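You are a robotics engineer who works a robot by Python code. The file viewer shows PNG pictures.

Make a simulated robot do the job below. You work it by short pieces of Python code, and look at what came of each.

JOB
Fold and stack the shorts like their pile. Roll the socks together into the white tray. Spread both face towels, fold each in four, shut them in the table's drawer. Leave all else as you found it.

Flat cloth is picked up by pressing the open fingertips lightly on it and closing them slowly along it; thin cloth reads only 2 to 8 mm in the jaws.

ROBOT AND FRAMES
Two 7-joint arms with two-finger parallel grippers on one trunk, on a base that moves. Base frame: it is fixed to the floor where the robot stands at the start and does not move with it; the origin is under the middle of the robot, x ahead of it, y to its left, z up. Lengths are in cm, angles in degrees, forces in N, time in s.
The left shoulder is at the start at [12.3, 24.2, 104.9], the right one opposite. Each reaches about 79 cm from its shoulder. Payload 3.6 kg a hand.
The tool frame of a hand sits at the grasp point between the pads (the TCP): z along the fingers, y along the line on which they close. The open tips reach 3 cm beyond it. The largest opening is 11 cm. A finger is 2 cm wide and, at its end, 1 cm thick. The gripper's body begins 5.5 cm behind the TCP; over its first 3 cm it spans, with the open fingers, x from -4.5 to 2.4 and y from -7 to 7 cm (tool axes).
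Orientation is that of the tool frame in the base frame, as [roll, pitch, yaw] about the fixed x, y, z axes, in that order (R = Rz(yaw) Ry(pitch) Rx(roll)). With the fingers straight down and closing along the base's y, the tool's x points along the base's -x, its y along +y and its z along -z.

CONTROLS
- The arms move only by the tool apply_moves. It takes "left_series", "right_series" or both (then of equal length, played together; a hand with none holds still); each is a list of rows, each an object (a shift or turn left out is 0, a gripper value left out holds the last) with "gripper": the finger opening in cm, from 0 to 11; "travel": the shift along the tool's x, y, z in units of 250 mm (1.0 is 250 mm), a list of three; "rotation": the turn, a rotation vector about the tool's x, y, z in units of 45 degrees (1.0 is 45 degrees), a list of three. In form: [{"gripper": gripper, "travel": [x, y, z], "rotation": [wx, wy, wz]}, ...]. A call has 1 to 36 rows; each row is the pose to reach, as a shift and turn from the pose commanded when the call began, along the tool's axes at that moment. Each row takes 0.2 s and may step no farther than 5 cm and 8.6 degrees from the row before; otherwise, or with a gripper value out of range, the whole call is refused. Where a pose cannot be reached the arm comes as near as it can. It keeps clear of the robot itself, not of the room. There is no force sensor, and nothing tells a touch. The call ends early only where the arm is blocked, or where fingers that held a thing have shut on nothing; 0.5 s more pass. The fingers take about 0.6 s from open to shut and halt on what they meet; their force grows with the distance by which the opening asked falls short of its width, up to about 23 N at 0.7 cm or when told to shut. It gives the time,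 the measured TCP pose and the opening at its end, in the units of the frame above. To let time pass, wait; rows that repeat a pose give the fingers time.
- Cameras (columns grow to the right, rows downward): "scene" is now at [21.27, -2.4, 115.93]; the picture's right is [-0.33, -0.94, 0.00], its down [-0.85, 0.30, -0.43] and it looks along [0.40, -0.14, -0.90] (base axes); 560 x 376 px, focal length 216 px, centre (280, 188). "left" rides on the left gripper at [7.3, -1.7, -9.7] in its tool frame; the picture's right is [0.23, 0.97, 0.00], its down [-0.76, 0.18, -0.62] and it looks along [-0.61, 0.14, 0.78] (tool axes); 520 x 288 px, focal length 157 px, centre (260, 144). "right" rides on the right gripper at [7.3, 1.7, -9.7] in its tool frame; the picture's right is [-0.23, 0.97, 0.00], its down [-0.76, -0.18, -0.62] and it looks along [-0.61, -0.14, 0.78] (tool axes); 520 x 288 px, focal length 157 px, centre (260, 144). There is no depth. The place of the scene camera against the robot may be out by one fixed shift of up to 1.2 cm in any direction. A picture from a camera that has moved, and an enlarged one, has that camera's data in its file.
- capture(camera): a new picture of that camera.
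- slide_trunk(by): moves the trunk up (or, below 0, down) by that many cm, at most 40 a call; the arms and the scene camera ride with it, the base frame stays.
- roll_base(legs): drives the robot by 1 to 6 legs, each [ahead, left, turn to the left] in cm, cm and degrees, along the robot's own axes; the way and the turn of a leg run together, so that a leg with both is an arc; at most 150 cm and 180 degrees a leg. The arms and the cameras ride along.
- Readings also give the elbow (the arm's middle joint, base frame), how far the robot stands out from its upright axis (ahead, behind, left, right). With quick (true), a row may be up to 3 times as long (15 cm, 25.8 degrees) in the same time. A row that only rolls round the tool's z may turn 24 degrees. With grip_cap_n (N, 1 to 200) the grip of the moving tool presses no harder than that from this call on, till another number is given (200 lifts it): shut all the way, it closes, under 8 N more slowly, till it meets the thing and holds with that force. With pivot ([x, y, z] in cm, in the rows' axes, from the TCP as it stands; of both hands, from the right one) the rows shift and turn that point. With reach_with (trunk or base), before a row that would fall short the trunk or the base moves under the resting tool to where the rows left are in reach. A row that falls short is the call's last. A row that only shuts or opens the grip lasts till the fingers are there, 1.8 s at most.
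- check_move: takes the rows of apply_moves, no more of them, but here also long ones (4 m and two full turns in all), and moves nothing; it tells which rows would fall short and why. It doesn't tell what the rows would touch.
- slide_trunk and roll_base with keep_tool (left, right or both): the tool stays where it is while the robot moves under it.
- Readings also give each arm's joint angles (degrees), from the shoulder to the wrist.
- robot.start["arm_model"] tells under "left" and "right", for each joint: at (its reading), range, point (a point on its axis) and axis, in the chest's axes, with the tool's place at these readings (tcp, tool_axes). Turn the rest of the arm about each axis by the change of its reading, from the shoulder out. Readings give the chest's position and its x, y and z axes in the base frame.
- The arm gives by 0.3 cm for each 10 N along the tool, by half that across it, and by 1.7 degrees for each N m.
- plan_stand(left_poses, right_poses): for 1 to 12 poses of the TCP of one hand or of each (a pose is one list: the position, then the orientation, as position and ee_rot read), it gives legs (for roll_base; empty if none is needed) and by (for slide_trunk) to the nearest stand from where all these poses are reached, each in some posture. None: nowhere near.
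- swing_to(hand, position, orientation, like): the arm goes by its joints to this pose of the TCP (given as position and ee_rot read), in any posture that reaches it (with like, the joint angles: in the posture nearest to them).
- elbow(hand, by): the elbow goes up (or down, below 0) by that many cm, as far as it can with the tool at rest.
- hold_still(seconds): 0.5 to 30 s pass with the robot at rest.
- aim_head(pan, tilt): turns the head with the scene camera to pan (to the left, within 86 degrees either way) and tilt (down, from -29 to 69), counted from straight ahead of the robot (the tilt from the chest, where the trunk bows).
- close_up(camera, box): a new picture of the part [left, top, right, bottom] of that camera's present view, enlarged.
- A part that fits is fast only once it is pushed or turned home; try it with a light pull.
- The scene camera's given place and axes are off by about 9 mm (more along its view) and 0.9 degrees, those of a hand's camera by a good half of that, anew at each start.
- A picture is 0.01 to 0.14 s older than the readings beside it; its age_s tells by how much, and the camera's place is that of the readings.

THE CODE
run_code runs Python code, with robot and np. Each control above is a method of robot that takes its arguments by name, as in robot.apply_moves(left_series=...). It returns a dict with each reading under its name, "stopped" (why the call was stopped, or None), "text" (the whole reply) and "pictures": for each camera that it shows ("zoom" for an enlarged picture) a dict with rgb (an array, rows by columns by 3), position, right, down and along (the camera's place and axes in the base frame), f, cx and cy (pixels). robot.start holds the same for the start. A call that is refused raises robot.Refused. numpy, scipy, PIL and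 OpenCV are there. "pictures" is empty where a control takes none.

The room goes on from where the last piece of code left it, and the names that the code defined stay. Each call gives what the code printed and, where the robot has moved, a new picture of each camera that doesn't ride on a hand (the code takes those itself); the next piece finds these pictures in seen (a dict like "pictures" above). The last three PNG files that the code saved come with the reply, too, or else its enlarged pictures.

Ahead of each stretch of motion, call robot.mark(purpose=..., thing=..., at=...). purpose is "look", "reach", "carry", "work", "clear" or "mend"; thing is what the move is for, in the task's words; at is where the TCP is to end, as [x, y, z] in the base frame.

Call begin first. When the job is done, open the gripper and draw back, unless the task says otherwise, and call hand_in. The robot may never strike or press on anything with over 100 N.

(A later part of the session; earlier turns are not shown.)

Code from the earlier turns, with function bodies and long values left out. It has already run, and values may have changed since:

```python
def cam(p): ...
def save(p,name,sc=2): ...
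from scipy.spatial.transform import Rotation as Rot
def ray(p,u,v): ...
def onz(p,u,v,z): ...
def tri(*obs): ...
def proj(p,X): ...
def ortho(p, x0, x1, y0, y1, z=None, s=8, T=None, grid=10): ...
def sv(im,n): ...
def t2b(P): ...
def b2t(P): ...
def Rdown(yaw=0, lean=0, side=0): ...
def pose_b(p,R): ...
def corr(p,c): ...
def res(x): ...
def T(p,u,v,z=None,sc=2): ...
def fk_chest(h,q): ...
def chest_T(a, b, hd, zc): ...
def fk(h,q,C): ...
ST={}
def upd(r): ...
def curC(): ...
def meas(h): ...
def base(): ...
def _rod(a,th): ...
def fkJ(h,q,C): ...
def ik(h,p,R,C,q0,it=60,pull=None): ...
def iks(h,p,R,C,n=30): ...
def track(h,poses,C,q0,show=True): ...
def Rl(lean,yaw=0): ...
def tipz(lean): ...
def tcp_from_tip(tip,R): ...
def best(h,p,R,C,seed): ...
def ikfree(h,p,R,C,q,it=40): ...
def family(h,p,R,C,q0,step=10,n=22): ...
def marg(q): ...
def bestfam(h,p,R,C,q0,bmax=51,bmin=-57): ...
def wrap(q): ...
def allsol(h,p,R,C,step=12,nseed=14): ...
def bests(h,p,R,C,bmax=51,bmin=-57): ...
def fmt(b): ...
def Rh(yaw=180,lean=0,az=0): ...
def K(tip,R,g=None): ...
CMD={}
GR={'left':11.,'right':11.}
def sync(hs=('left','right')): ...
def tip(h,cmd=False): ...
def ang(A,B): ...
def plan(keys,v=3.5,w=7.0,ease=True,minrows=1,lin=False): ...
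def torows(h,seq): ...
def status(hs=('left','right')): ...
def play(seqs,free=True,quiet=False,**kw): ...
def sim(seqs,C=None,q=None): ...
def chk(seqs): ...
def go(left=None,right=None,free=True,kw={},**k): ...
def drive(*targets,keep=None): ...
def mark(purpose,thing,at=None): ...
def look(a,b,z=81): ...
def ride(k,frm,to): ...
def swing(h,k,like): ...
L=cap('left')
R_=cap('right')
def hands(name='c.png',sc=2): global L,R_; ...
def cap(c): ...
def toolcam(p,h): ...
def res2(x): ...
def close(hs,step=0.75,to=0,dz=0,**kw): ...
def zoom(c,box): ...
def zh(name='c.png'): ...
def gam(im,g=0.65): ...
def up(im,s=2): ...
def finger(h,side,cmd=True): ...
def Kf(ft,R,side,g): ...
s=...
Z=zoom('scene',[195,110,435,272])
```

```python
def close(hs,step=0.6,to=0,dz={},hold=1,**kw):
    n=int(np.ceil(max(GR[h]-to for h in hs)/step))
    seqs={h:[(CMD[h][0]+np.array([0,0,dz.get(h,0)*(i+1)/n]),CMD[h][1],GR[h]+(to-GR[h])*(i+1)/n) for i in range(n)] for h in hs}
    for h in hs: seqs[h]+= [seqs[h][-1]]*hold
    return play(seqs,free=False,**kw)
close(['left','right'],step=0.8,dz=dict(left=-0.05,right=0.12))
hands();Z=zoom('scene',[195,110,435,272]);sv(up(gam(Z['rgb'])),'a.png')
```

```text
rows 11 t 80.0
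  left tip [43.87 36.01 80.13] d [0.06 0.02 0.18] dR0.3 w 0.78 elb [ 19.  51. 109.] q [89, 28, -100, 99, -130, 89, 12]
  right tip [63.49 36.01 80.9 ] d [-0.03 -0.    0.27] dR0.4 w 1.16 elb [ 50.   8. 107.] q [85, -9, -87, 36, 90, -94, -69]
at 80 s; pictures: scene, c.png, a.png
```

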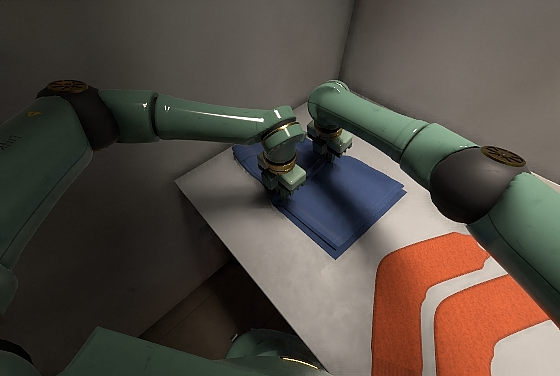

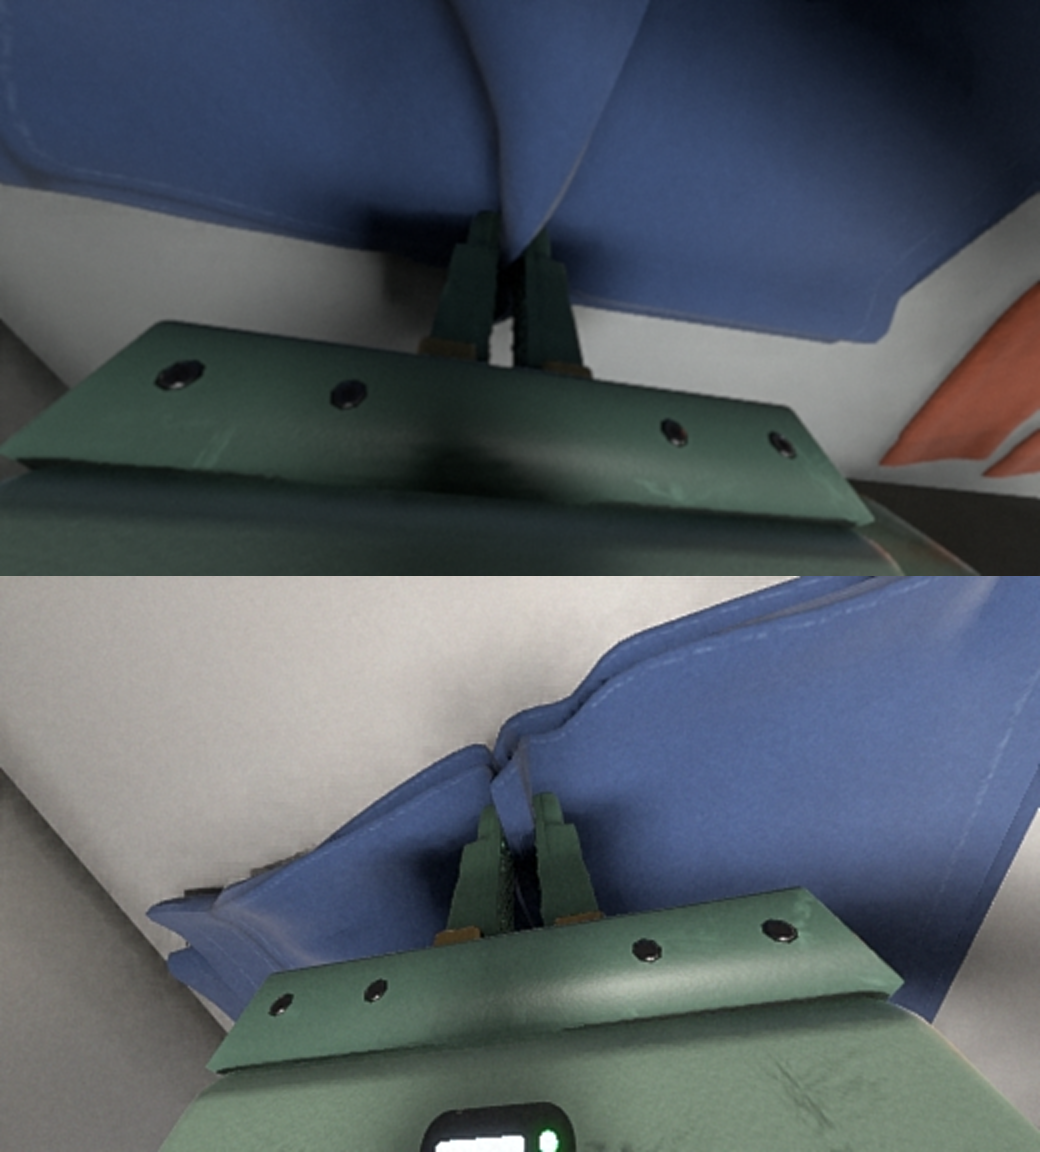

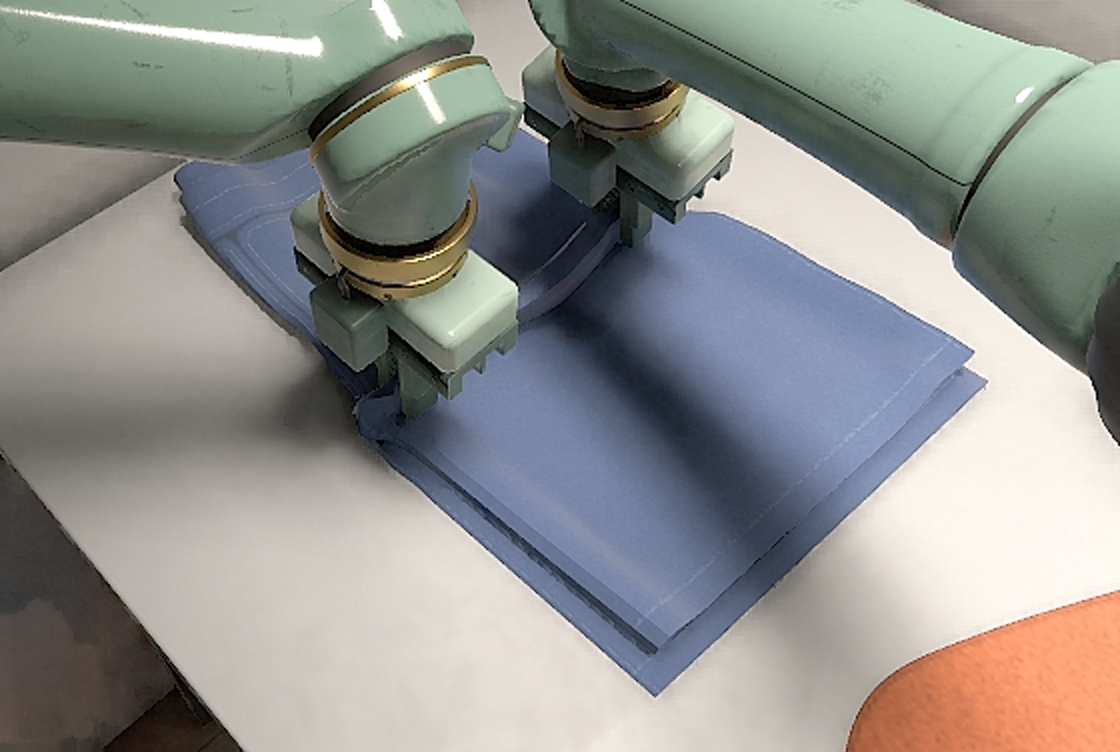

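```python
mark('work','shorts',[44,30,110])
s=plan(dict(left=[K([43.9,36,86],Rh(180,2)),K([44,33,106],Rh(180,2))],right=[K([63.5,36,86.6],Rh(180,15)),K([63.6,33,106.5],Rh(180,15))]),v=[1.5,2.5]);sim(s);chk(s)
qq={h:track(h,[(x[0],x[1]) for x in s[h]],curC(),ST[h+'_joint angles'],False)[-1][0] for h in s}
def Rlay(side,lean): return Rot.from_euler('y',-lean,degrees=True).as_matrix()@Rh(90,side,-90)
keep=dict(CMD)
for F3 in [(2,0,-35),(-2,-4,-28)]:
    print(F3)
    for h in s: CMD[h]=s[h][-1][:2]
    kl=ride(K([55,-32.3,107],Rlay(2,20)),F3,base());kr=ride(K([55,-52,107],Rlay(15,20)),F3,base())
    s2=plan(dict(left=[kl],right=[kr]));
    q2={h:track(h,[(x[0],x[1]) for x in s2[h]],curC(),qq[h],False)[-1][0] for h in s}
    print(kl[0],kr[0],q2)
    CMD['left']=K([55,-32.3,107],Rlay(2,20))[:2];CMD['right']=K([55,-52,107],Rlay(15,20))[:2]
    s3=plan(dict(left=[K([32,-32.3,85],Rlay(2,65))],right=[K([32,-52,85],Rlay(15,65))]));sim(s3,chest_T(*F3,115.6),q2)
CMD.update(keep)
```

```text
left 0 [44. 36. 83.] [  90.   28. -100.   99. -129.   90.   12.] err0.0 elb [ 19.  51. 110.]
   left 2 [44. 36. 86.] [  92.   28.  -99.  100. -128.   92.   11.] err0.0 elb [ 19.  51. 111.]
   left 4 [44. 36. 89.] [  96.   29.  -98.  102. -126.   95.   10.] err0.0 elb [ 19.  52. 113.]
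   left 6 [44. 36. 93.] [ 100.   29.  -96.  103. -123.   99.    9.] err0.0 elb [ 19.  52. 115.]
   left 8 [44. 35. 98.] [ 105.   29.  -94.  104. -120.  104.    8.] err0.0 elb [ 19.  52. 118.]
   left 10 [ 44.  34. 103.] [ 111.   27.  -92.  103. -116.  109.    6.] err0.0 elb [ 20.  51. 121.]
   left 13 [ 44.  33. 109.] [ 118.   25.  -89.  100. -112.  115.    3.] err0.0 elb [ 20.  50. 124.]
   left max elbow b 52 min 50, minz 110 maxerr 0.0 minmarg 35
   right 0 [63. 36. 84.] [ 85.  -9. -87.  35.  90. -94. -69.] err0.0 elb [ 50.   9. 108.]
   right 2 [63. 36. 86.] [ 87.  -8. -86.  39.  92. -98. -66.] err0.0 elb [ 51.   8. 109.]
   right 4 [63. 36. 90.] [  90.   -6.  -85.   43.   96. -103.  -63.] err0.0 elb [ 52.   8. 110.]
   right 6 [63. 36. 93.] [  93.   -5.  -83.   46.  100. -109.  -60.] err0.0 elb [ 53.   7. 112.]
   right 8 [63. 35. 98.] [  97.   -3.  -81.   50.  106. -115.  -56.] err0.0 elb [ 53.   7. 114.]
   right 10 [ 63.  34. 103.] [ 102.   -1.  -80.   53.  113. -122.  -52.] err0.0 elb [ 54.   6. 117.]
   right 13 [ 63.  33. 109.] [ 109.    0.  -79.   53.  122. -130.  -49.] err0.0 elb [ 54.   5. 121.]
   right max elbow b 9 min 5, minz 108 maxerr 0.0 minmarg 14
every row is in reach
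(2, 0, -35)
[ 58.53  38.   109.82] [ 76.39  31.43 109.72] {'left': array([ 121.73,    2.08, -102.87,   61.03, -120.02,  108.02,  -33.38]), 'right': array([ 106.49,    6.06,  -73.34,   39.09,   98.34, -103.1 ,  -58.76])}
   left 0 [ 53. -32. 109.] [ 122.    3. -103.   67. -122.  107.  -28.] err0.0 elb [ 46.  -3. 126.]
   left 1 [ 51. -32. 107.] [ 121.    3. -104.   73. -125.  107.  -21.] err0.0 elb [ 46.  -3. 126.]
   left 3 [ 46. -32. 103.] [ 120.   -1. -108.   84. -133.  107.   -6.] err0.0 elb [ 45.  -5. 125.]
   left 5 [ 42. -32.  98.] [ 118.  -10. -114.   88. -141.  111.    6.] err0.0 elb [ 42.  -8. 123.]
   left 7 [ 37. -32.  94.] [ 114.  -22. -120.   87. -147.  117.   14.] err0.0 elb [ 37. -12. 121.]
   left 9 [ 32. -32.  89.] [ 111.  -22. -122.   92. -147.  113.   22.] err5.3 elb [ 38. -12. 119.]
   left 11 [ 29. -32.  86.] [ 109.  -22. -122.   94. -147.  111.   25.] err8.6 elb [ 38. -12. 118.]
   left max elbow b -3 min -12, minz 118 maxerr 8.6 minmarg 1
   right 0 [ 53. -51. 109.] [ 104.   11.  -74.   51.   98. -103.  -53.] err0.0 elb [ 18. -45. 118.]
   right 1 [ 51. -51. 107.] [ 101.   19.  -74.   65.   95. -100.  -47.] err0.0 elb [ 15. -48. 117.]
   right 3 [ 46. -51. 102.] [ 93.  34. -74.  90.  84. -89. -40.] err0.0 elb [  8. -53. 112.]
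   right 5 [ 42. -51.  98.] [ 82.  46. -74. 106.  68. -76. -35.] err0.0 elb [  2. -54. 109.]
   right 7 [ 37. -51.  93.] [ 70.  57. -73. 116.  47. -62. -30.] err0.0 elb [ -5. -55. 106.]
   right 9 [ 32. -51.  89.] [ 53.  65. -70. 120.  19. -46. -18.] err0.0 elb [-11. -53. 104.]
   right 11 [ 29. -51.  86.] [ 41.  67. -65. 120.  -4. -38.  -6.] err0.0 elb [-14. -52. 103.]
   right max elbow b -45 min -55, minz 103 maxerr 0.0 minmarg 24
(-2, -4, -28)
[ 61.03  37.23 109.82] [ 77.96  28.53 109.72] {'left': array([ 120.3 ,   -2.4 , -102.4 ,   52.71, -118.81,  105.34,  -42.29]), 'right': array([ 106.5 ,   10.68,  -74.92,   44.01,   99.24, -105.72,  -50.54])}
   left 0 [ 53. -32. 109.] [ 120.   -0. -103.   60. -121.  104.  -36.] err0.0 elb [ 41.  -3. 125.]
   left 1 [ 51. -32. 107.] [ 120.    1. -103.   68. -124.  103.  -28.] err0.0 elb [ 42.  -3. 125.]
   left 3 [ 46. -32. 103.] [ 119.   -2. -108.   82. -133.  103.  -10.] err0.0 elb [ 41.  -4. 124.]
   left 5 [ 42. -32.  98.] [ 118.   -9. -113.   90. -142.  106.    4.] err0.0 elb [ 39.  -7. 123.]
   left 7 [ 37. -32.  94.] [ 115.  -20. -121.   91. -149.  112.   14.] err0.0 elb [ 35. -11. 121.]
   left 9 [ 32. -32.  89.] [ 113.  -20. -122.   96. -149.  109.   22.] err5.3 elb [ 36. -11. 120.]
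   left 11 [ 29. -32.  86.] [ 110.  -20. -123.   98. -149.  107.   24.] err8.6 elb [ 36. -11. 119.]
   left max elbow b -3 min -11, minz 119 maxerr 8.6 minmarg 3
   right 0 [ 53. -51. 109.] [ 105.   16.  -75.   54.   99. -105.  -45.] err0.0 elb [ 18. -49. 118.]
   right 1 [ 51. -51. 107.] [ 102.   23.  -76.   68.   96. -102.  -40.] err0.0 elb [ 16. -52. 117.]
   right 3 [ 46. -51. 102.] [ 94.  37. -77.  93.  84. -92. -31.] err0.0 elb [  9. -56. 113.]
   right 5 [ 42. -51.  98.] [ 84.  49. -77. 110.  67. -81. -24.] err0.0 elb [  3. -59. 110.]
   right 7 [ 37. -51.  93.] [ 72.  59. -77. 120.  44. -69. -17.] err0.0 elb [ -3. -59. 107.]
   right 9 [ 32. -51.  89.] [ 57.  66. -77. 125.  15. -57.  -4.] err0.0 elb [ -9. -59. 105.]
   right 11 [ 29. -51.  86.] [ 47.  69. -76. 125.  -6. -52.   9.] err0.0 elb [-11. -58. 105.]
   right max elbow b -49 min -59, minz 105 maxerr 0.0 minmarg 19
at 80 s; pictures: scene
```

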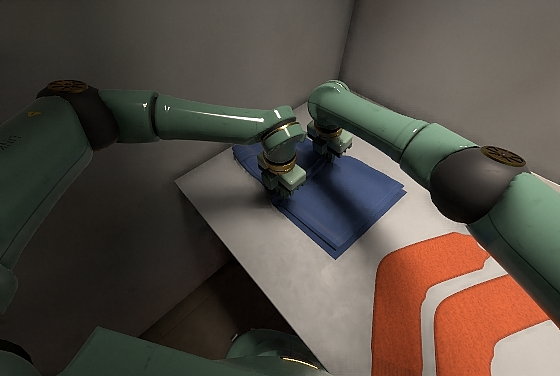

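```python
play(s)
hands();S=cap('scene');save(S,'a.png')
```

```text
rows 14 t 83.3
  left tip [ 43.98  33.06 105.95] d [-0.03  0.07 -0.05] dR0.3 w 0.71 elb [ 20.  50. 124.] q [118, 26, -89, 101, -111, 114, 3]
  right tip [ 63.55  32.94 106.5 ] d [-0.05 -0.08  0.  ] dR0.3 w 1.12 elb [ 54.   5. 121.] q [109, 1, -79, 54, 122, -129, -48]
at 84 s; pictures: scene, c.png, a.png
```

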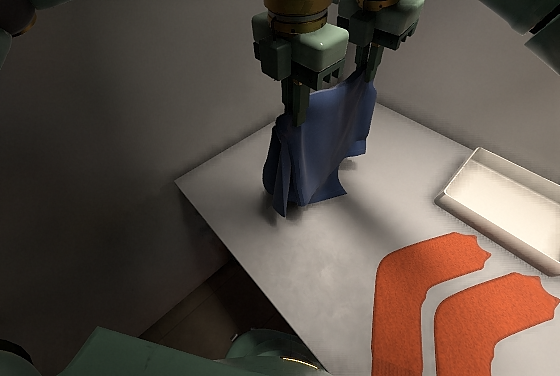

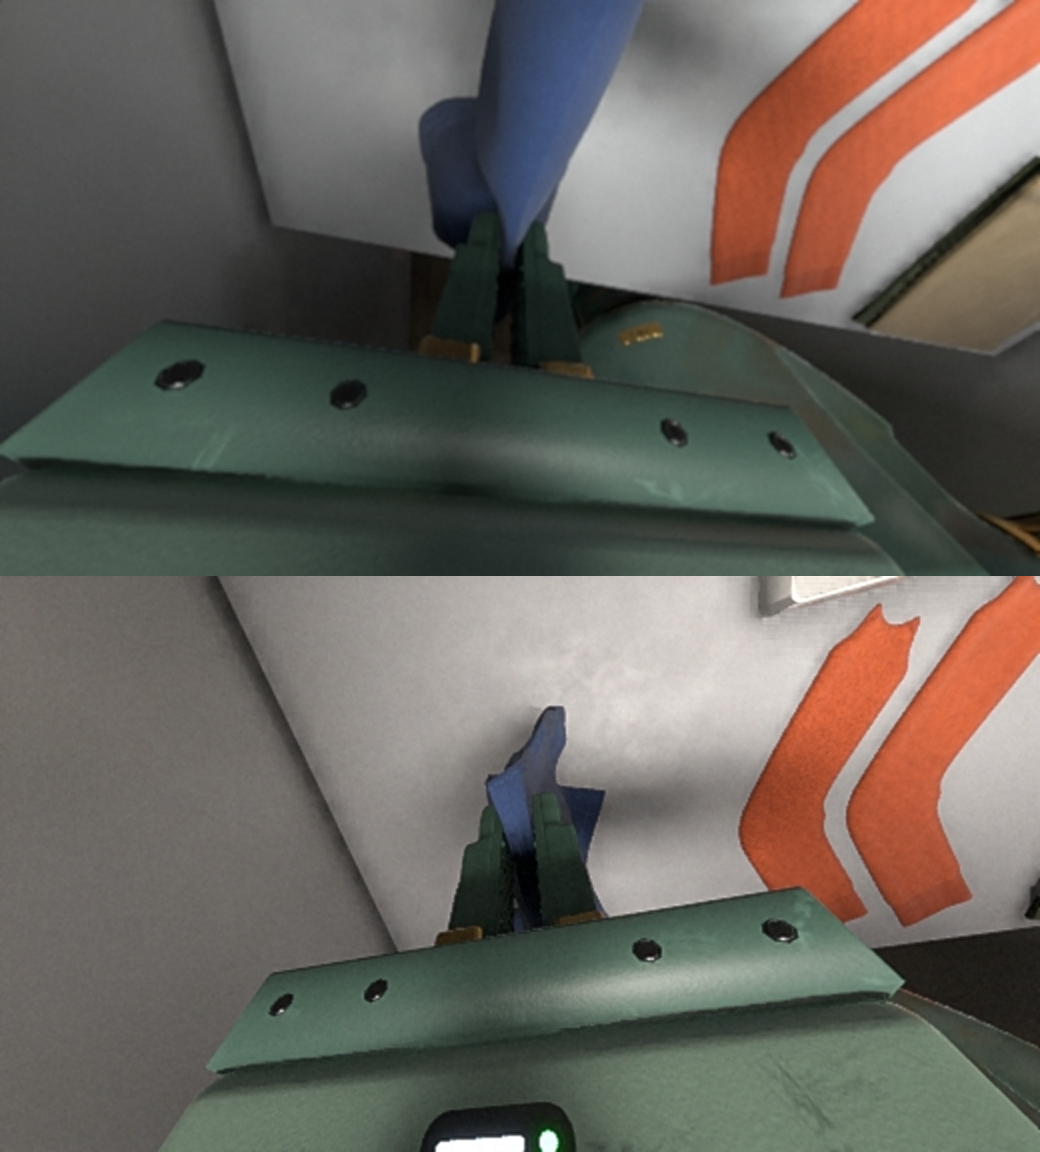

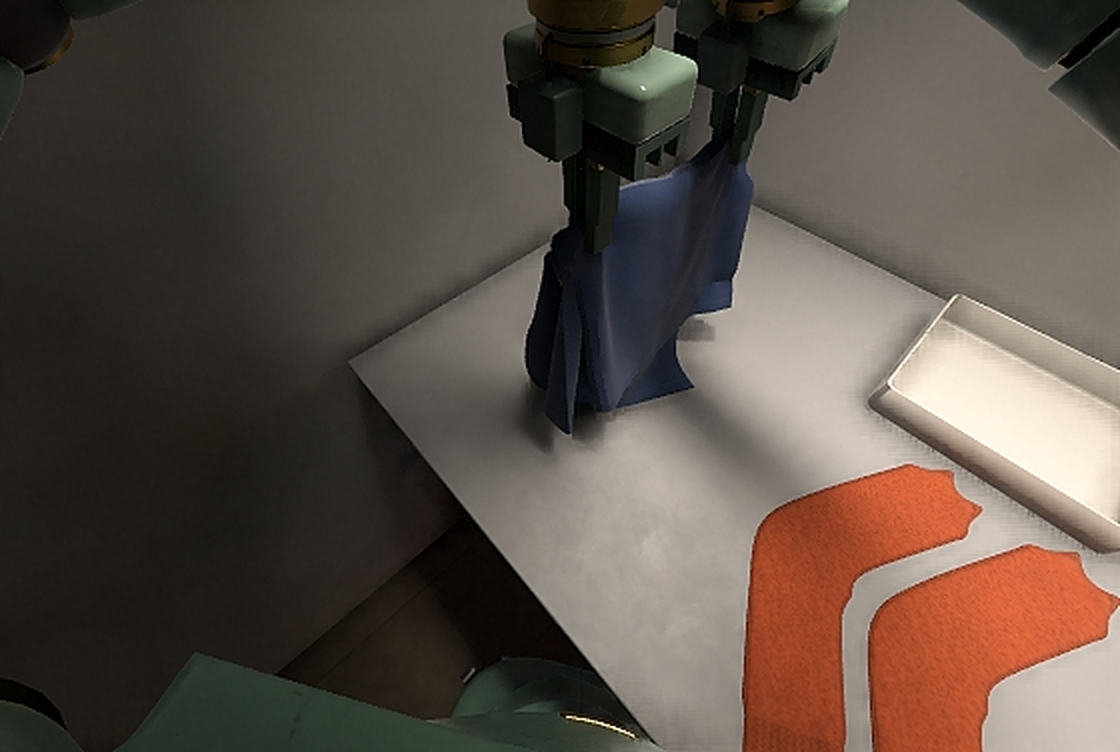

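```python
Z=zoom('scene',[215,70,455,231]);sv(up(gam(Z['rgb'],0.5)),'a.png')
ZL=zoom('left',[160,0,400,133]);ZR=zoom('right',[180,50,380,161])
sv(np.vstack([up(gam(ZL['rgb'])),up(gam(ZR['rgb']))]),'c.png')
X,e=tri((S,692/2,388/2),(R_,605/2,(791-576)/2));print(b2t(X),e)
X,e=tri((S,732/2,308/2),(R_,563/2,(708-576)/2));print(b2t(X),e)
```

```text
[57.75 24.58 79.54] [0.15373430593988935, 0.15373430593991055]
[68.34 28.12 84.92] [0.62376783334948, 0.62376783334947]
at 85 s; pictures: a.png, c.png
```

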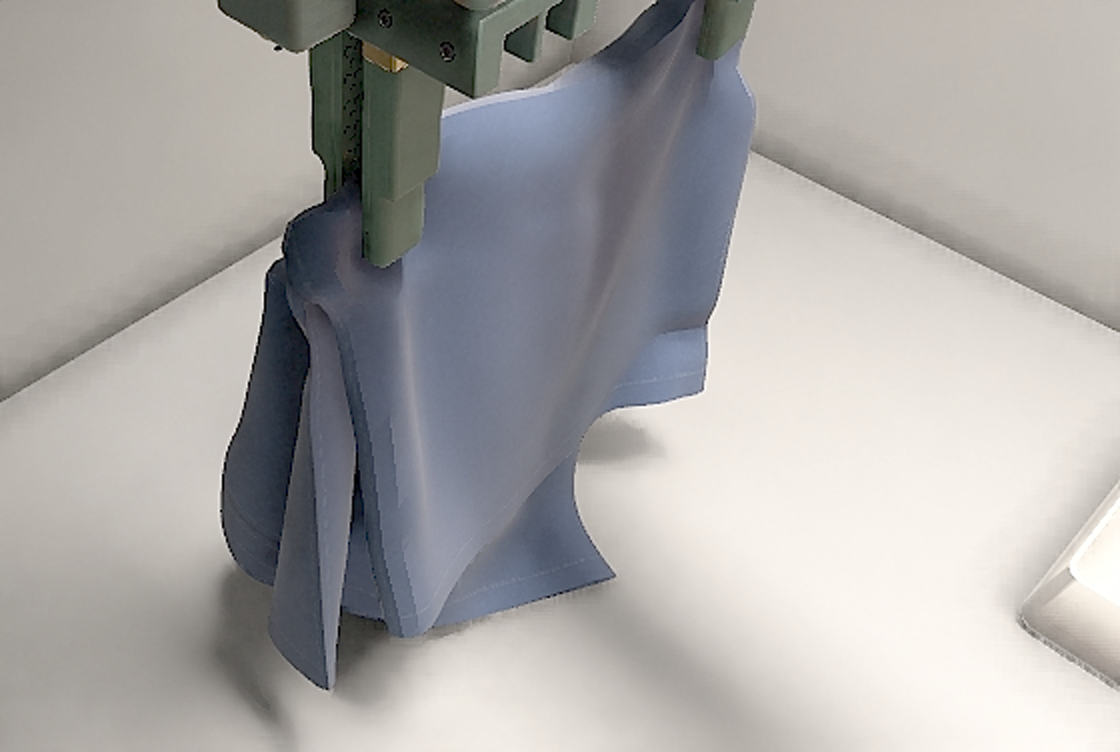

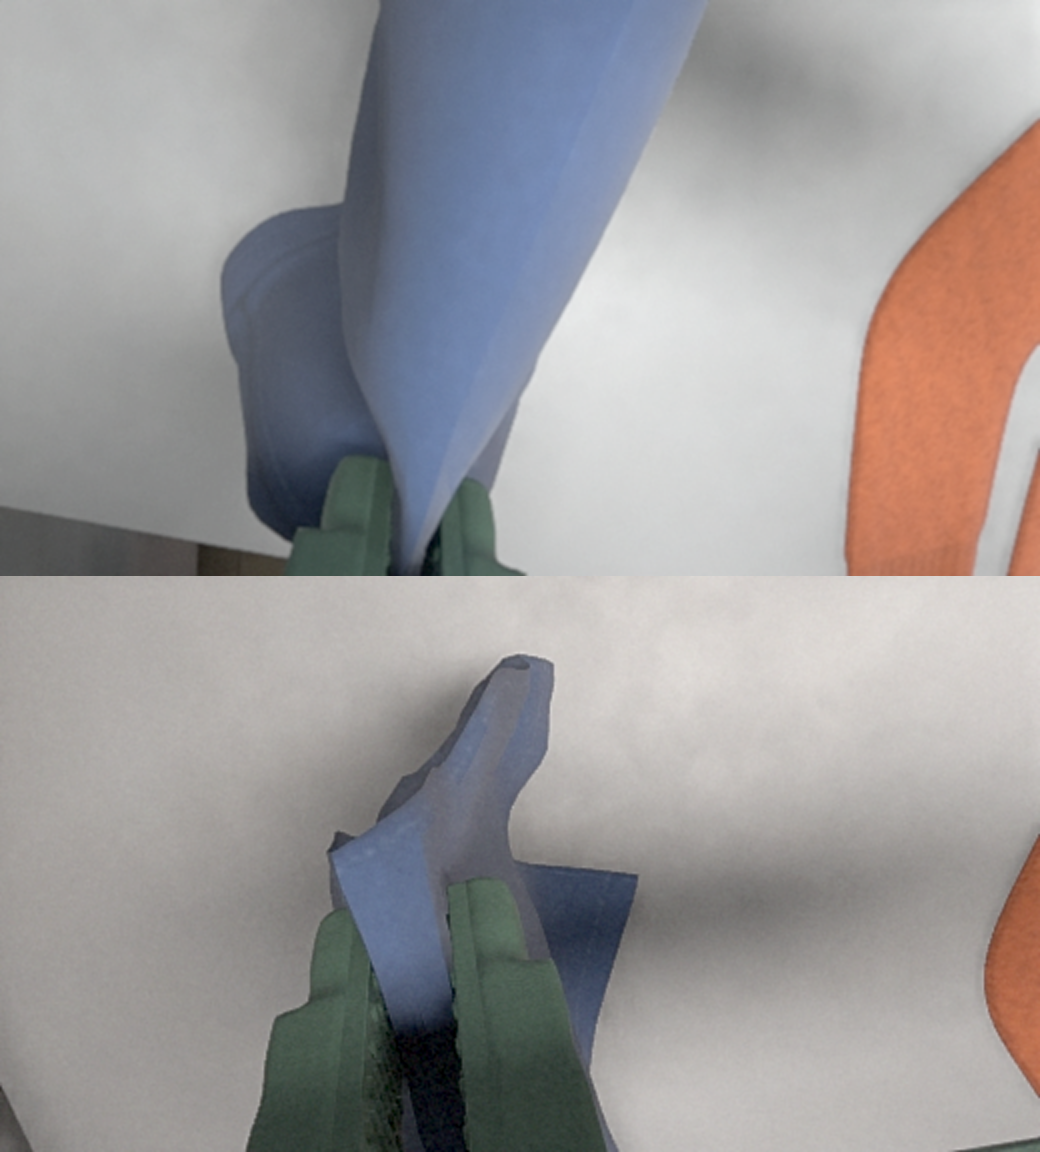

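```python
mark('mend','shorts',[45,32,115])
def rotz(k,c,deg,dp=(0,0,0)):
    Rz=Rot.from_euler('z',deg,degrees=True).as_matrix();c=np.array(c,float)
    return (c+Rz@(k[0]-c)+np.array(dp),Rz@k[1],None)
c=tip('left')
ks={h:[rotz(CMD[h],c,-3,(0,0,5)),rotz(CMD[h],c,-22,(1,0,7)),rotz(CMD[h],c,-45,(2,0,7))] for h in('left','right')}
s=plan(ks,v=2.5,w=5);sim(s);chk(s)
play(s)
upd(robot.aim_head(pan=-5,tilt=36))
S=cap('scene');sv(up(gam(S['rgb'],0.55)),'a.png');hands()
```

```text
left 0 [ 44.  33. 110.] [ 120.   25.  -89.   99. -111.  116.    1.] err0.0 elb [ 20.  50. 125.]
   left 1 [ 44.  33. 112.] [ 123.   25.  -89.   97. -109.  118.   -2.] err0.0 elb [ 19.  49. 127.]
   left 3 [ 44.  33. 115.] [ 126.   24.  -89.   94. -107.  120.  -12.] err0.0 elb [ 19.  48. 128.]
   left 5 [ 45.  33. 116.] [ 127.   22.  -90.   91. -106.  120.  -24.] err0.0 elb [ 20.  48. 129.]
   left 7 [ 45.  33. 116.] [ 128.   21.  -91.   89. -105.  119.  -35.] err0.0 elb [ 20.  47. 129.]
   left 9 [ 46.  33. 116.] [ 128.   21.  -92.   88. -104.  119.  -46.] err0.0 elb [ 20.  47. 129.]
   left 11 [ 46.  33. 116.] [ 128.   20.  -93.   87. -104.  119.  -52.] err0.0 elb [ 20.  47. 129.]
   left max elbow b 50 min 47, minz 125 maxerr 0.0 minmarg 42
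   right 0 [ 63.  33. 111.] [ 111.    0.  -79.   53.  124. -131.  -48.] err0.0 elb [ 54.   5. 121.]
   right 1 [ 63.  32. 113.] [ 113.   -0.  -79.   50.  127. -133.  -46.] err0.0 elb [ 54.   5. 123.]
   right 3 [ 63.  31. 115.] [ 118.    2.  -82.   52.  136. -138.  -36.] err0.0 elb [ 54.   4. 125.]
   right 5 [ 62.  27. 116.] [ 122.    8.  -88.   62.  145. -139.  -21.] err0.0 elb [ 55.   1. 127.]
   right 7 [ 62.  24. 116.] [ 126.   13.  -94.   70.  151. -137.  -10.] err0.0 elb [ 56.  -2. 128.]
   right 9 [ 60.  21. 116.] [ 130.   17.  -99.   77.  157. -135.    1.] err0.0 elb [ 56.  -4. 130.]
   right 11 [ 59.  20. 116.] [ 133.   18. -102.   81.  160. -133.    8.] err0.0 elb [ 56.  -6. 131.]
   right max elbow b 5 min -6, minz 121 maxerr 0.0 minmarg 4
every row is in reach
rows 12 t 88.0
  left tip [ 46.06  33.08 112.99] d [0.09 0.01 0.04] dR0.2 w 0.71 elb [ 20.  47. 130.] q [129, 20, -93, 87, -103, 119, -52]
  right tip [ 59.76  19.21 113.6 ] d [0.01 0.08 0.09] dR0.4 w 0.44 elb [ 56.  -6. 132.] q [134, 18, -103, 81, 160, -132, 7]
at 89 s; pictures: scene, a.png, c.png
```

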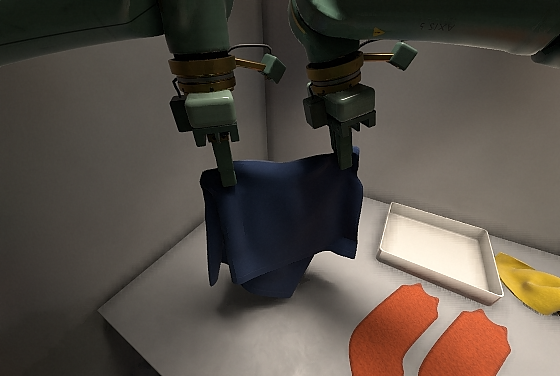

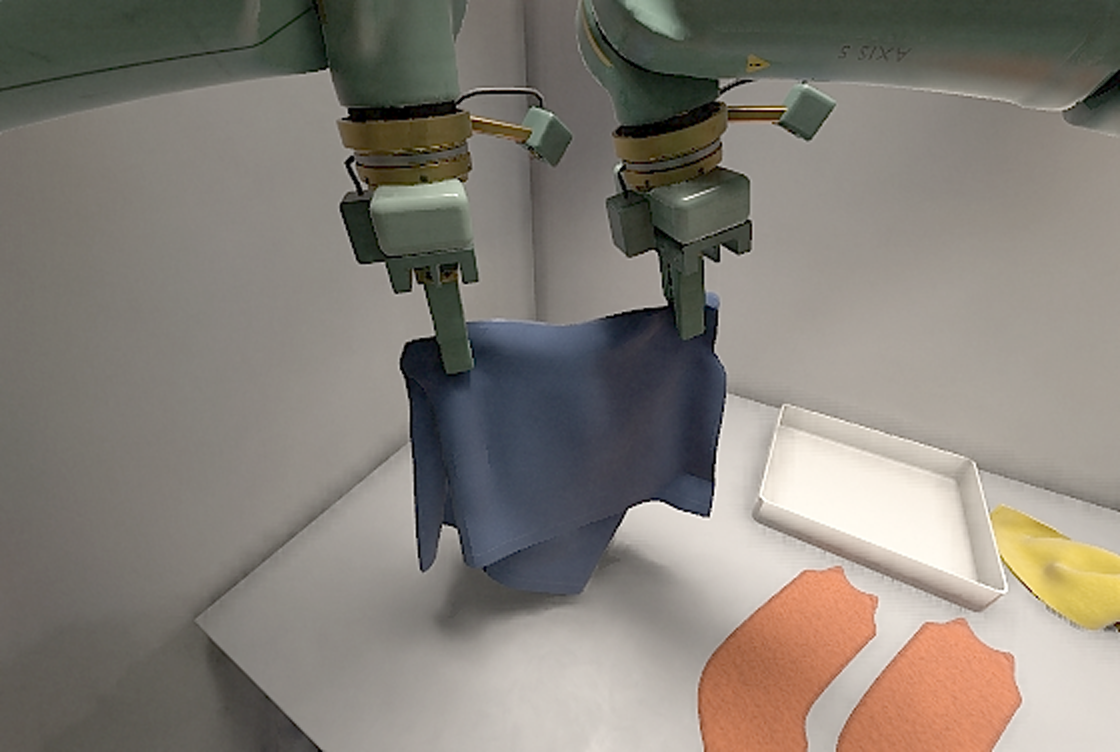

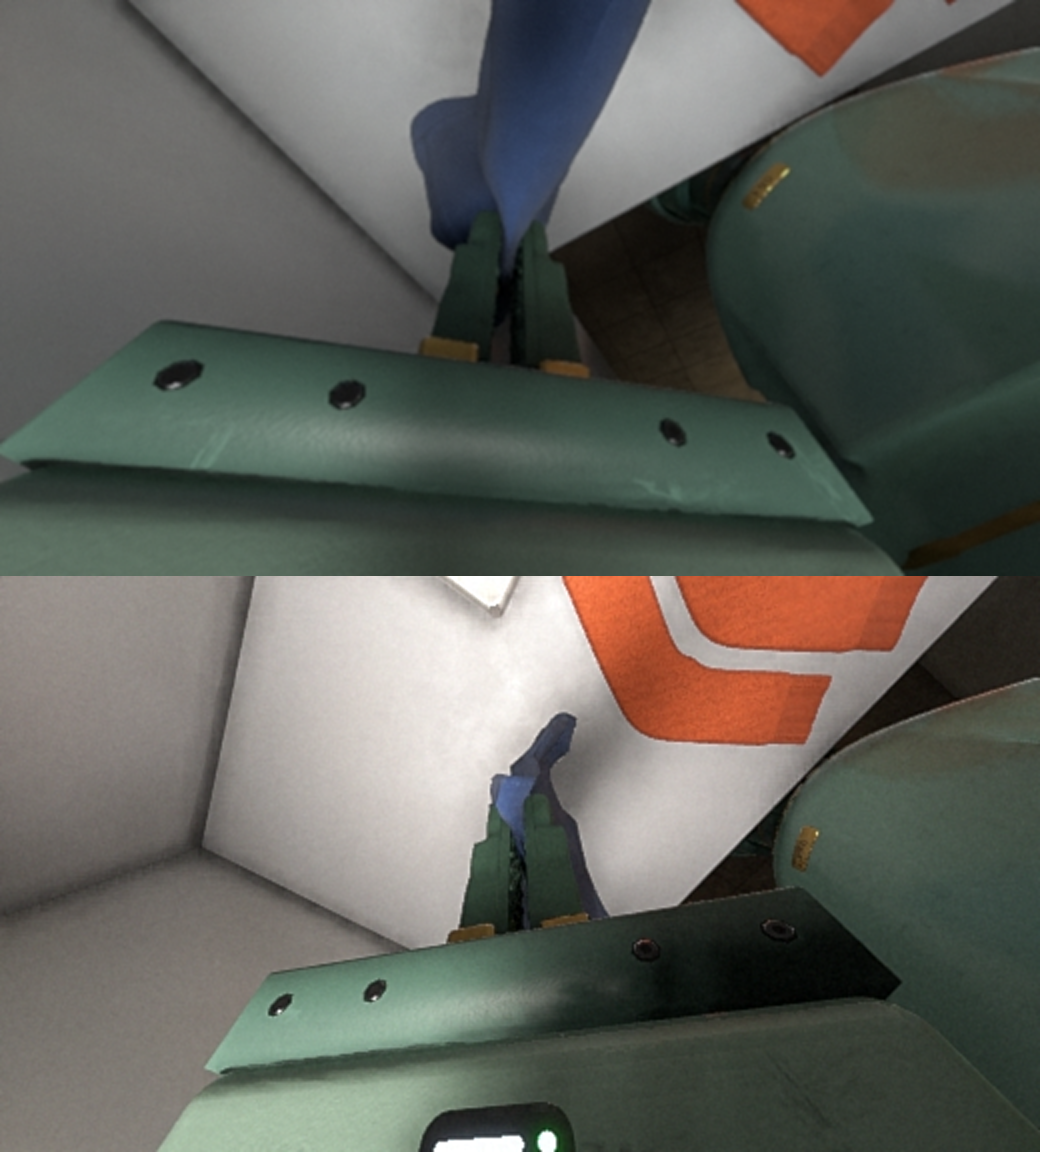

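```python
def plane_view(p,A,u,x0=-15,x1=35,z0=78,z1=122,s=16,off=0):
    u=np.array([u[0],u[1],0.]);u/=np.linalg.norm(u);n=np.array([u[1],-u[0],0])
    def Tf(P): return t2b(np.array([A[0],A[1],0])+(-P[...,1:2])*u+off*n+P[...,0:1]*np.array([0,0,1.]))
    return ortho(p,z0,z1,-x1,-x0,z=0,s=s,T=Tf,grid=5)
A=tip('left');U=tip('right')-A;U[2]=0;U/=np.linalg.norm(U)
Z=zoom('scene',[150,120,450,321])
sv(np.hstack([gam(plane_view(Z,A,U,-12,30),0.5)]),'a.png')
```

```text
at 89 s; pictures: a.png
```

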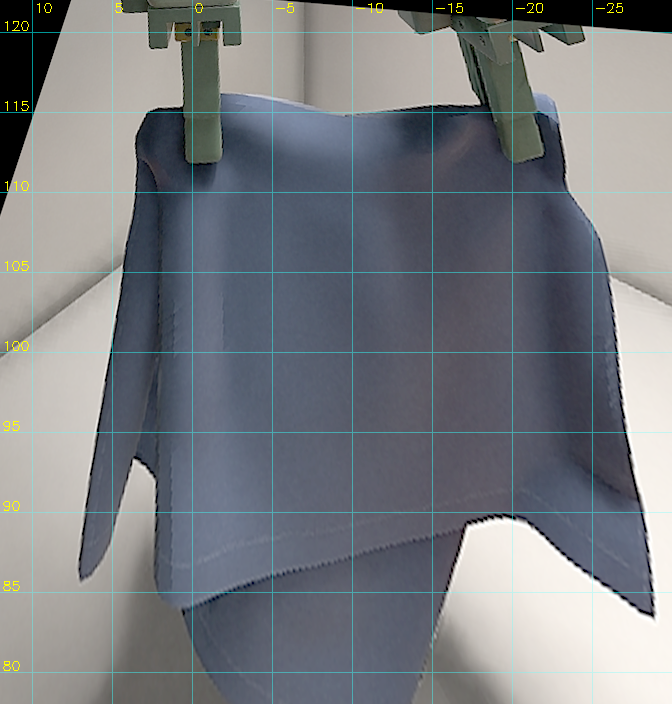

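```python
Nn=np.array([U[1],-U[0],0])  # towards the robot
def rota(k,c,ax,deg,dp=(0,0,0),g=None):
    Rr=Rot.from_rotvec(np.radians(deg)*np.array(ax,float)).as_matrix();c=np.array(c,float)
    return (c+Rr@(k[0]-c)+np.array(dp),Rr@k[1],g)
piv=tip('left')+np.array([0,0,1.5])
print(Nn,rota(CMD['right'],piv,Nn,-35)[0])
ks=dict(left=[rota(CMD['left'],piv,Nn,0,(0,0,z)) for z in(1.5,2.5,3)],right=[rota(CMD['right'],piv,Nn,-a,(0,0,z)) for a,z in((12,1.5),(24,2.5),(36,3))])
s=plan(ks,v=1.5,w=4);sim(s);chk(s)
play(s)
A=tip('left')
Z=zoom('scene',[150,120,450,321]);sv(up(gam(Z['rgb'],0.5)),'a.png');hands()
```

```text
[-0.71 -0.7   0.  ] [ 57.62  21.33 105.4 ]
   left 0 [ 46.  33. 116.] [ 129.   20.  -93.   86. -103.  119.  -53.] err0.0 elb [ 20.  47. 130.]
   left 1 [ 46.  33. 117.] [ 129.   20.  -93.   86. -103.  119.  -53.] err0.0 elb [ 20.  47. 130.]
   left 3 [ 46.  33. 118.] [ 130.   19.  -93.   84. -102.  120.  -54.] err0.0 elb [ 20.  46. 130.]
   left 5 [ 46.  33. 118.] [ 131.   19.  -93.   83. -102.  121.  -55.] err0.0 elb [ 20.  46. 131.]
   left 6 [ 46.  33. 118.] [ 132.   19.  -93.   83. -102.  122.  -56.] err0.0 elb [ 20.  46. 131.]
   left 8 [ 46.  33. 119.] [ 132.   19.  -94.   82. -102.  122.  -56.] err0.0 elb [ 20.  46. 131.]
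   left 10 [ 46.  33. 119.] [ 132.   19.  -94.   82. -102.  122.  -56.] err0.0 elb [ 20.  46. 131.]
   left max elbow b 47 min 46, minz 130 maxerr 0.0 minmarg 38
   right 0 [ 59.  20. 116.] [ 133.   19. -102.   82.  159. -131.    6.] err0.0 elb [ 56.  -6. 131.]
   right 1 [ 59.  20. 116.] [ 131.   21. -100.   83.  158. -129.    6.] err0.0 elb [ 57.  -7. 130.]
   right 3 [ 59.  20. 114.] [ 127.   25.  -96.   85.  154. -124.    3.] err0.0 elb [ 58.  -8. 128.]
   right 5 [ 59.  20. 112.] [ 121.   29.  -91.   88.  150. -117.   -0.] err0.0 elb [ 60. -10. 126.]
   right 6 [ 59.  20. 111.] [ 119.   30.  -89.   89.  149. -114.   -2.] err0.0 elb [ 60. -10. 124.]
   right 8 [ 58.  21. 109.] [ 113.   33.  -85.   91.  145. -107.   -5.] err0.0 elb [ 61. -11. 122.]
   right 10 [ 58.  21. 108.] [ 109.   34.  -83.   93.  143. -103.   -8.] err0.0 elb [ 61. -12. 120.]
   right max elbow b -6 min -12, minz 120 maxerr 0.0 minmarg 5
every row is in reach
rows 11 t 92.0
  left tip [ 45.97  33.03 115.91] d [-0.09 -0.05 -0.08] dR0.1 w 0.71 elb [ 20.  46. 131.] q [132, 19, -94, 83, -102, 122, -56]
  right tip [ 56.7   22.23 105.3 ] d [-0.07  0.01 -0.  ] dR0.2 w 0.41 elb [ 61. -12. 120.] q [109, 34, -84, 93, 143, -102, -8]
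at 92 s; pictures: scene, a.png, c.png
```

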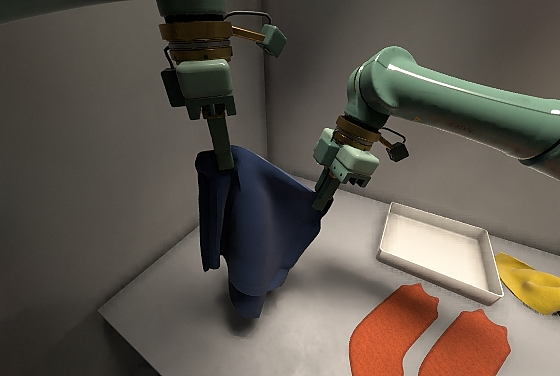

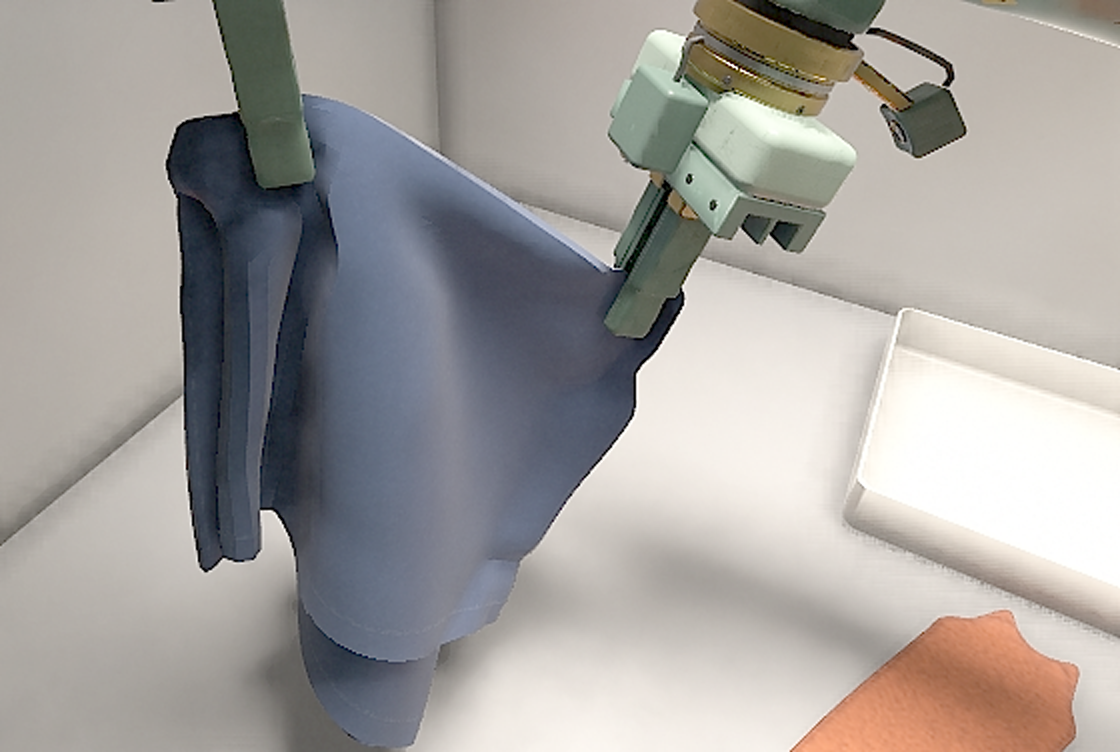

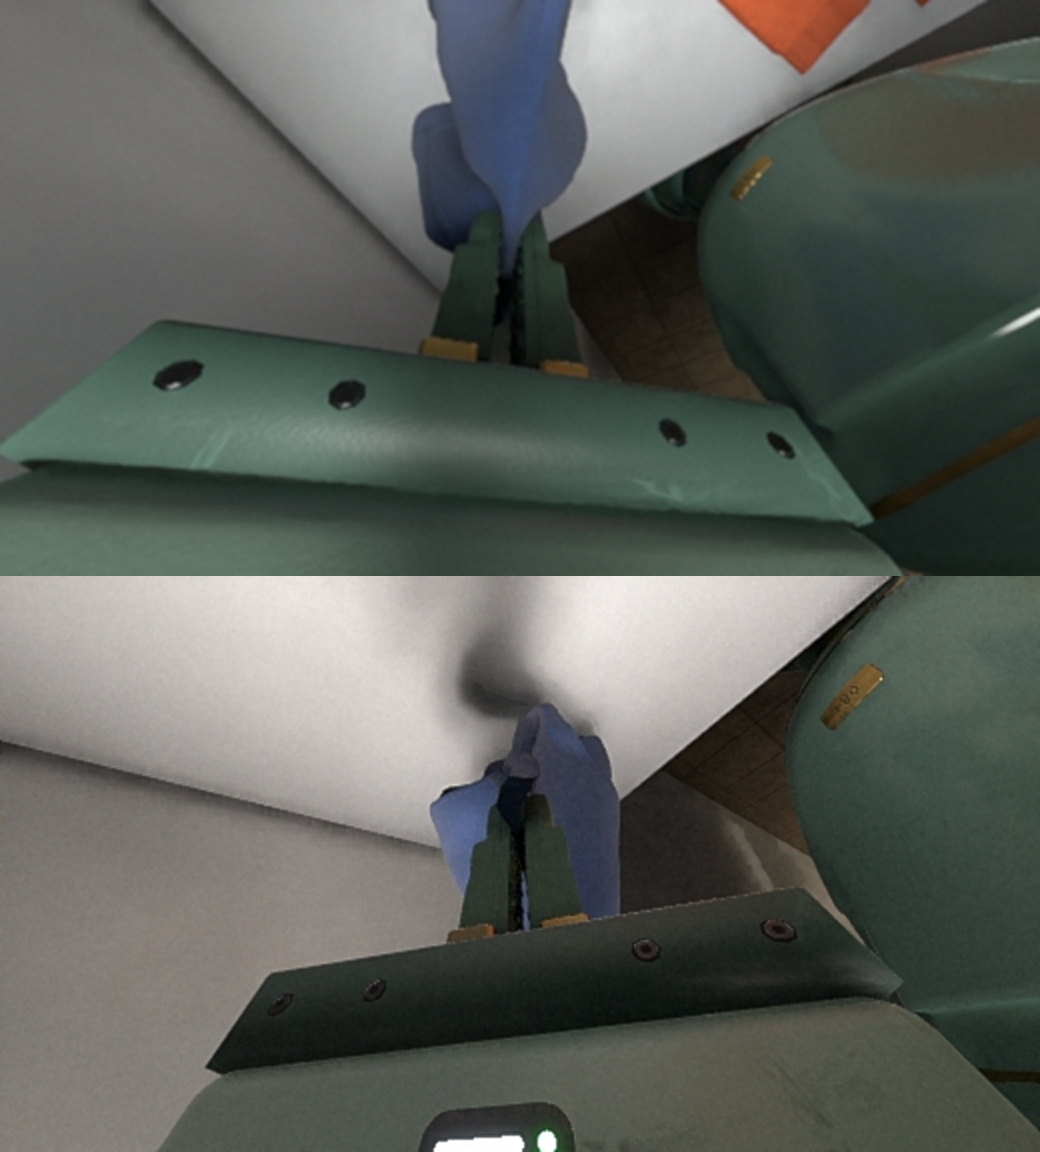

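```python
Z=zoom('scene',[130,130,430,331])
sv(np.hstack([gam(plane_view(Z,A,U,-12,25,72,122,off=o),0.5) for o in(0,4)]),'a.png')
ZR=zoom('right',[170,40,370,180]);ZL=zoom('left',[160,0,380,140]);sv(np.vstack([up(gam(ZL['rgb'])),up(gam(ZR['rgb']))]),'c.png')
```

```text
at 95 s; pictures: a.png, c.png
```

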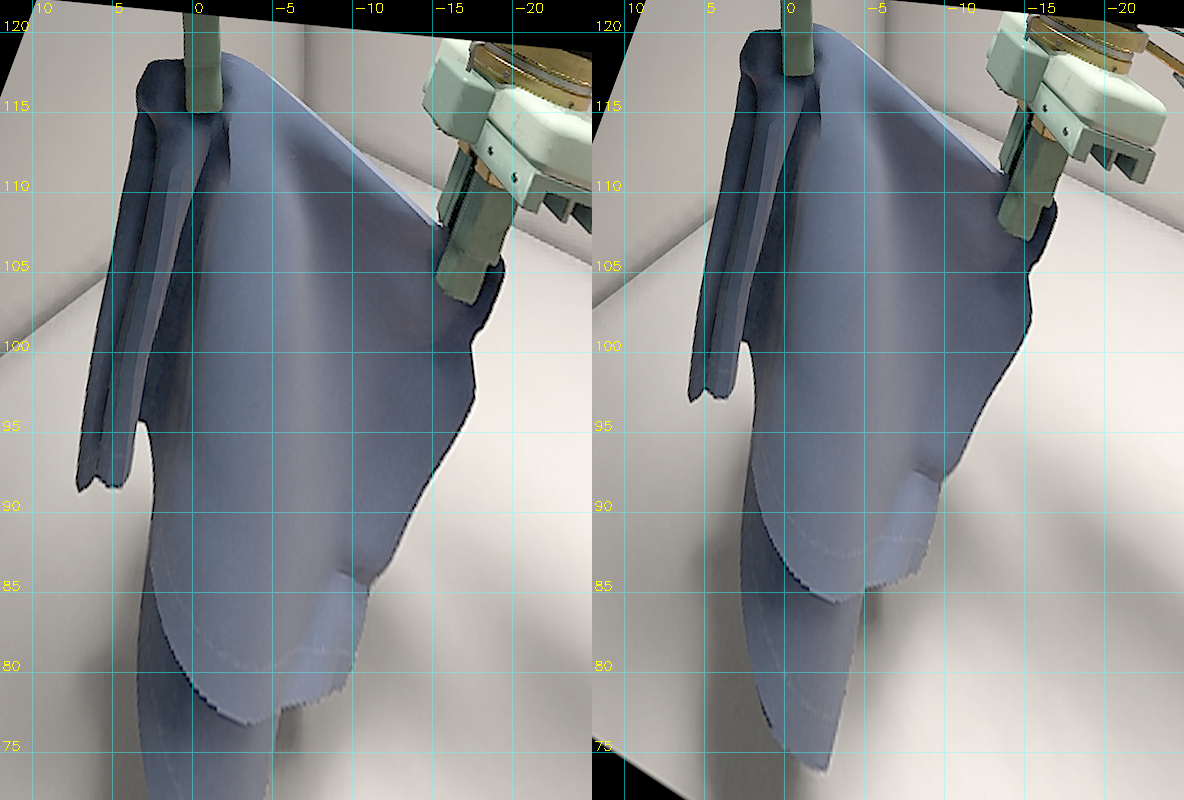

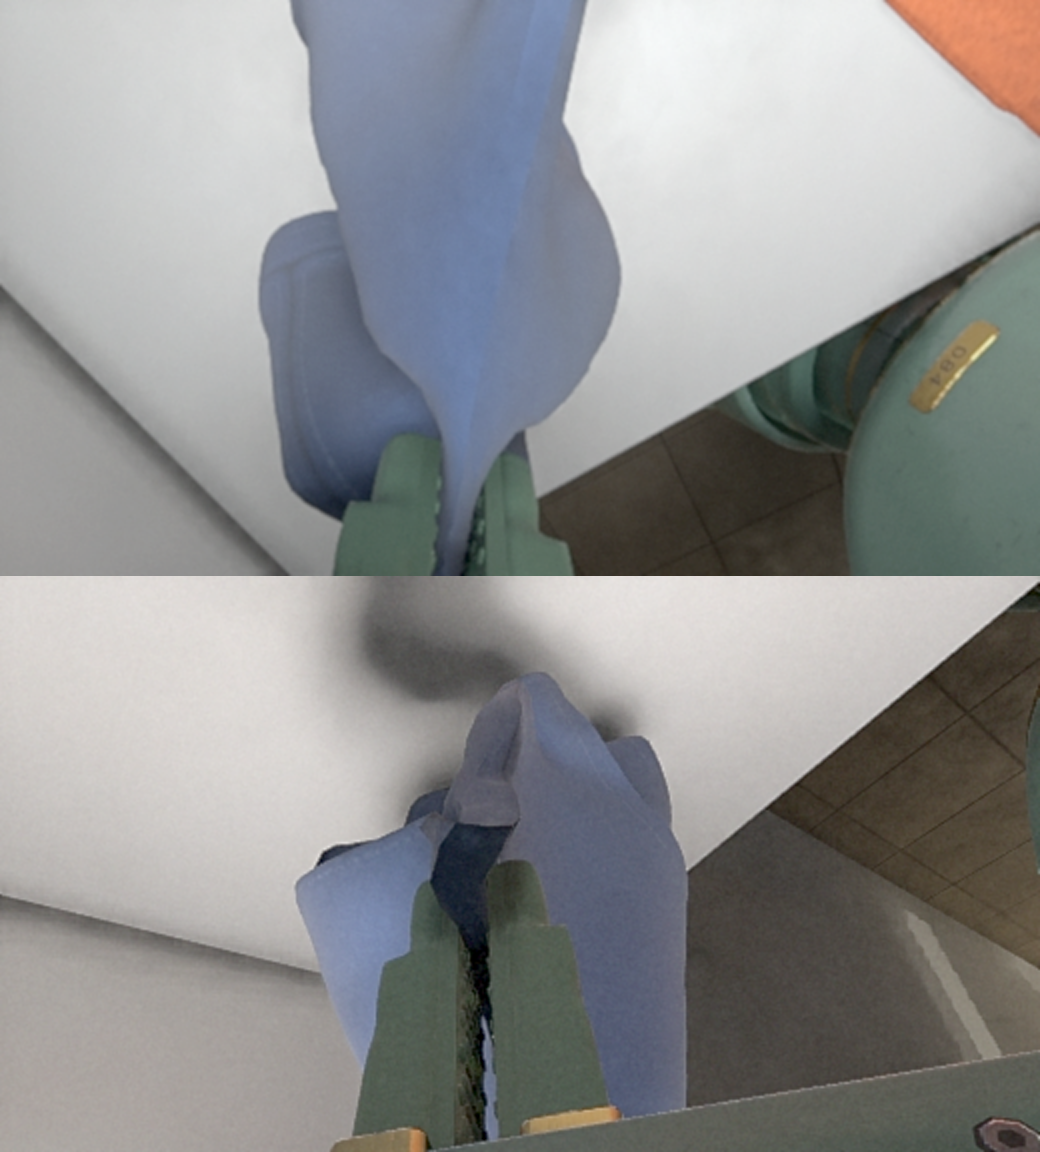

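```python
Z=zoom('scene',[150,120,450,321])
def uvn(X):
    X=b2t(X);d=X-A;return np.array([d@U,d@Nn,X[2]]).round(1)
for n,a,b in [('inner',(415,745),(610,742)),('inner',(415,745),(645,738)),('outer',(499,622),(540,674)),('outer kink',(524,558),(540,674))]:
    X,e=tri((Z,a[0]/2,a[1]/2),(ZR,b[0]/2,(b[1]-576)/2));print(n,uvn(X),e)
for z in(80.5,82,84,86): print(z,uvn(onz(Z,415/2,745/2,z)),uvn(onz(Z,499/2,622/2,z)))
Z2=zoom('scene',[195,230,345,331]);sv(up(gam(Z2['rgb'],0.5)),'a.png')
```

```text
inner [ 2.   7.3 83.6] [1.1823081318059319, 1.1823081318059463]
inner [ 2.3  8.5 84.9] [0.5312140583490327, 0.5312140583490158]
outer [ 8.3  3.5 86.1] [0.6367617432006242, 0.6367617432006284]
outer kink [10.4  2.8 90.1] [0.028524760404688775, 0.02852476040467184]
80.5 [ 2.7  7.1 80.5] [ 9.5  1.  80.5]
82 [ 2.7  7.7 82. ] [ 9.2  1.8 82. ]
84 [ 2.7  8.6 84. ] [ 8.9  2.9 84. ]
86 [ 2.6  9.4 86. ] [ 8.6  4.  86. ]
at 95 s; pictures: a.png
```

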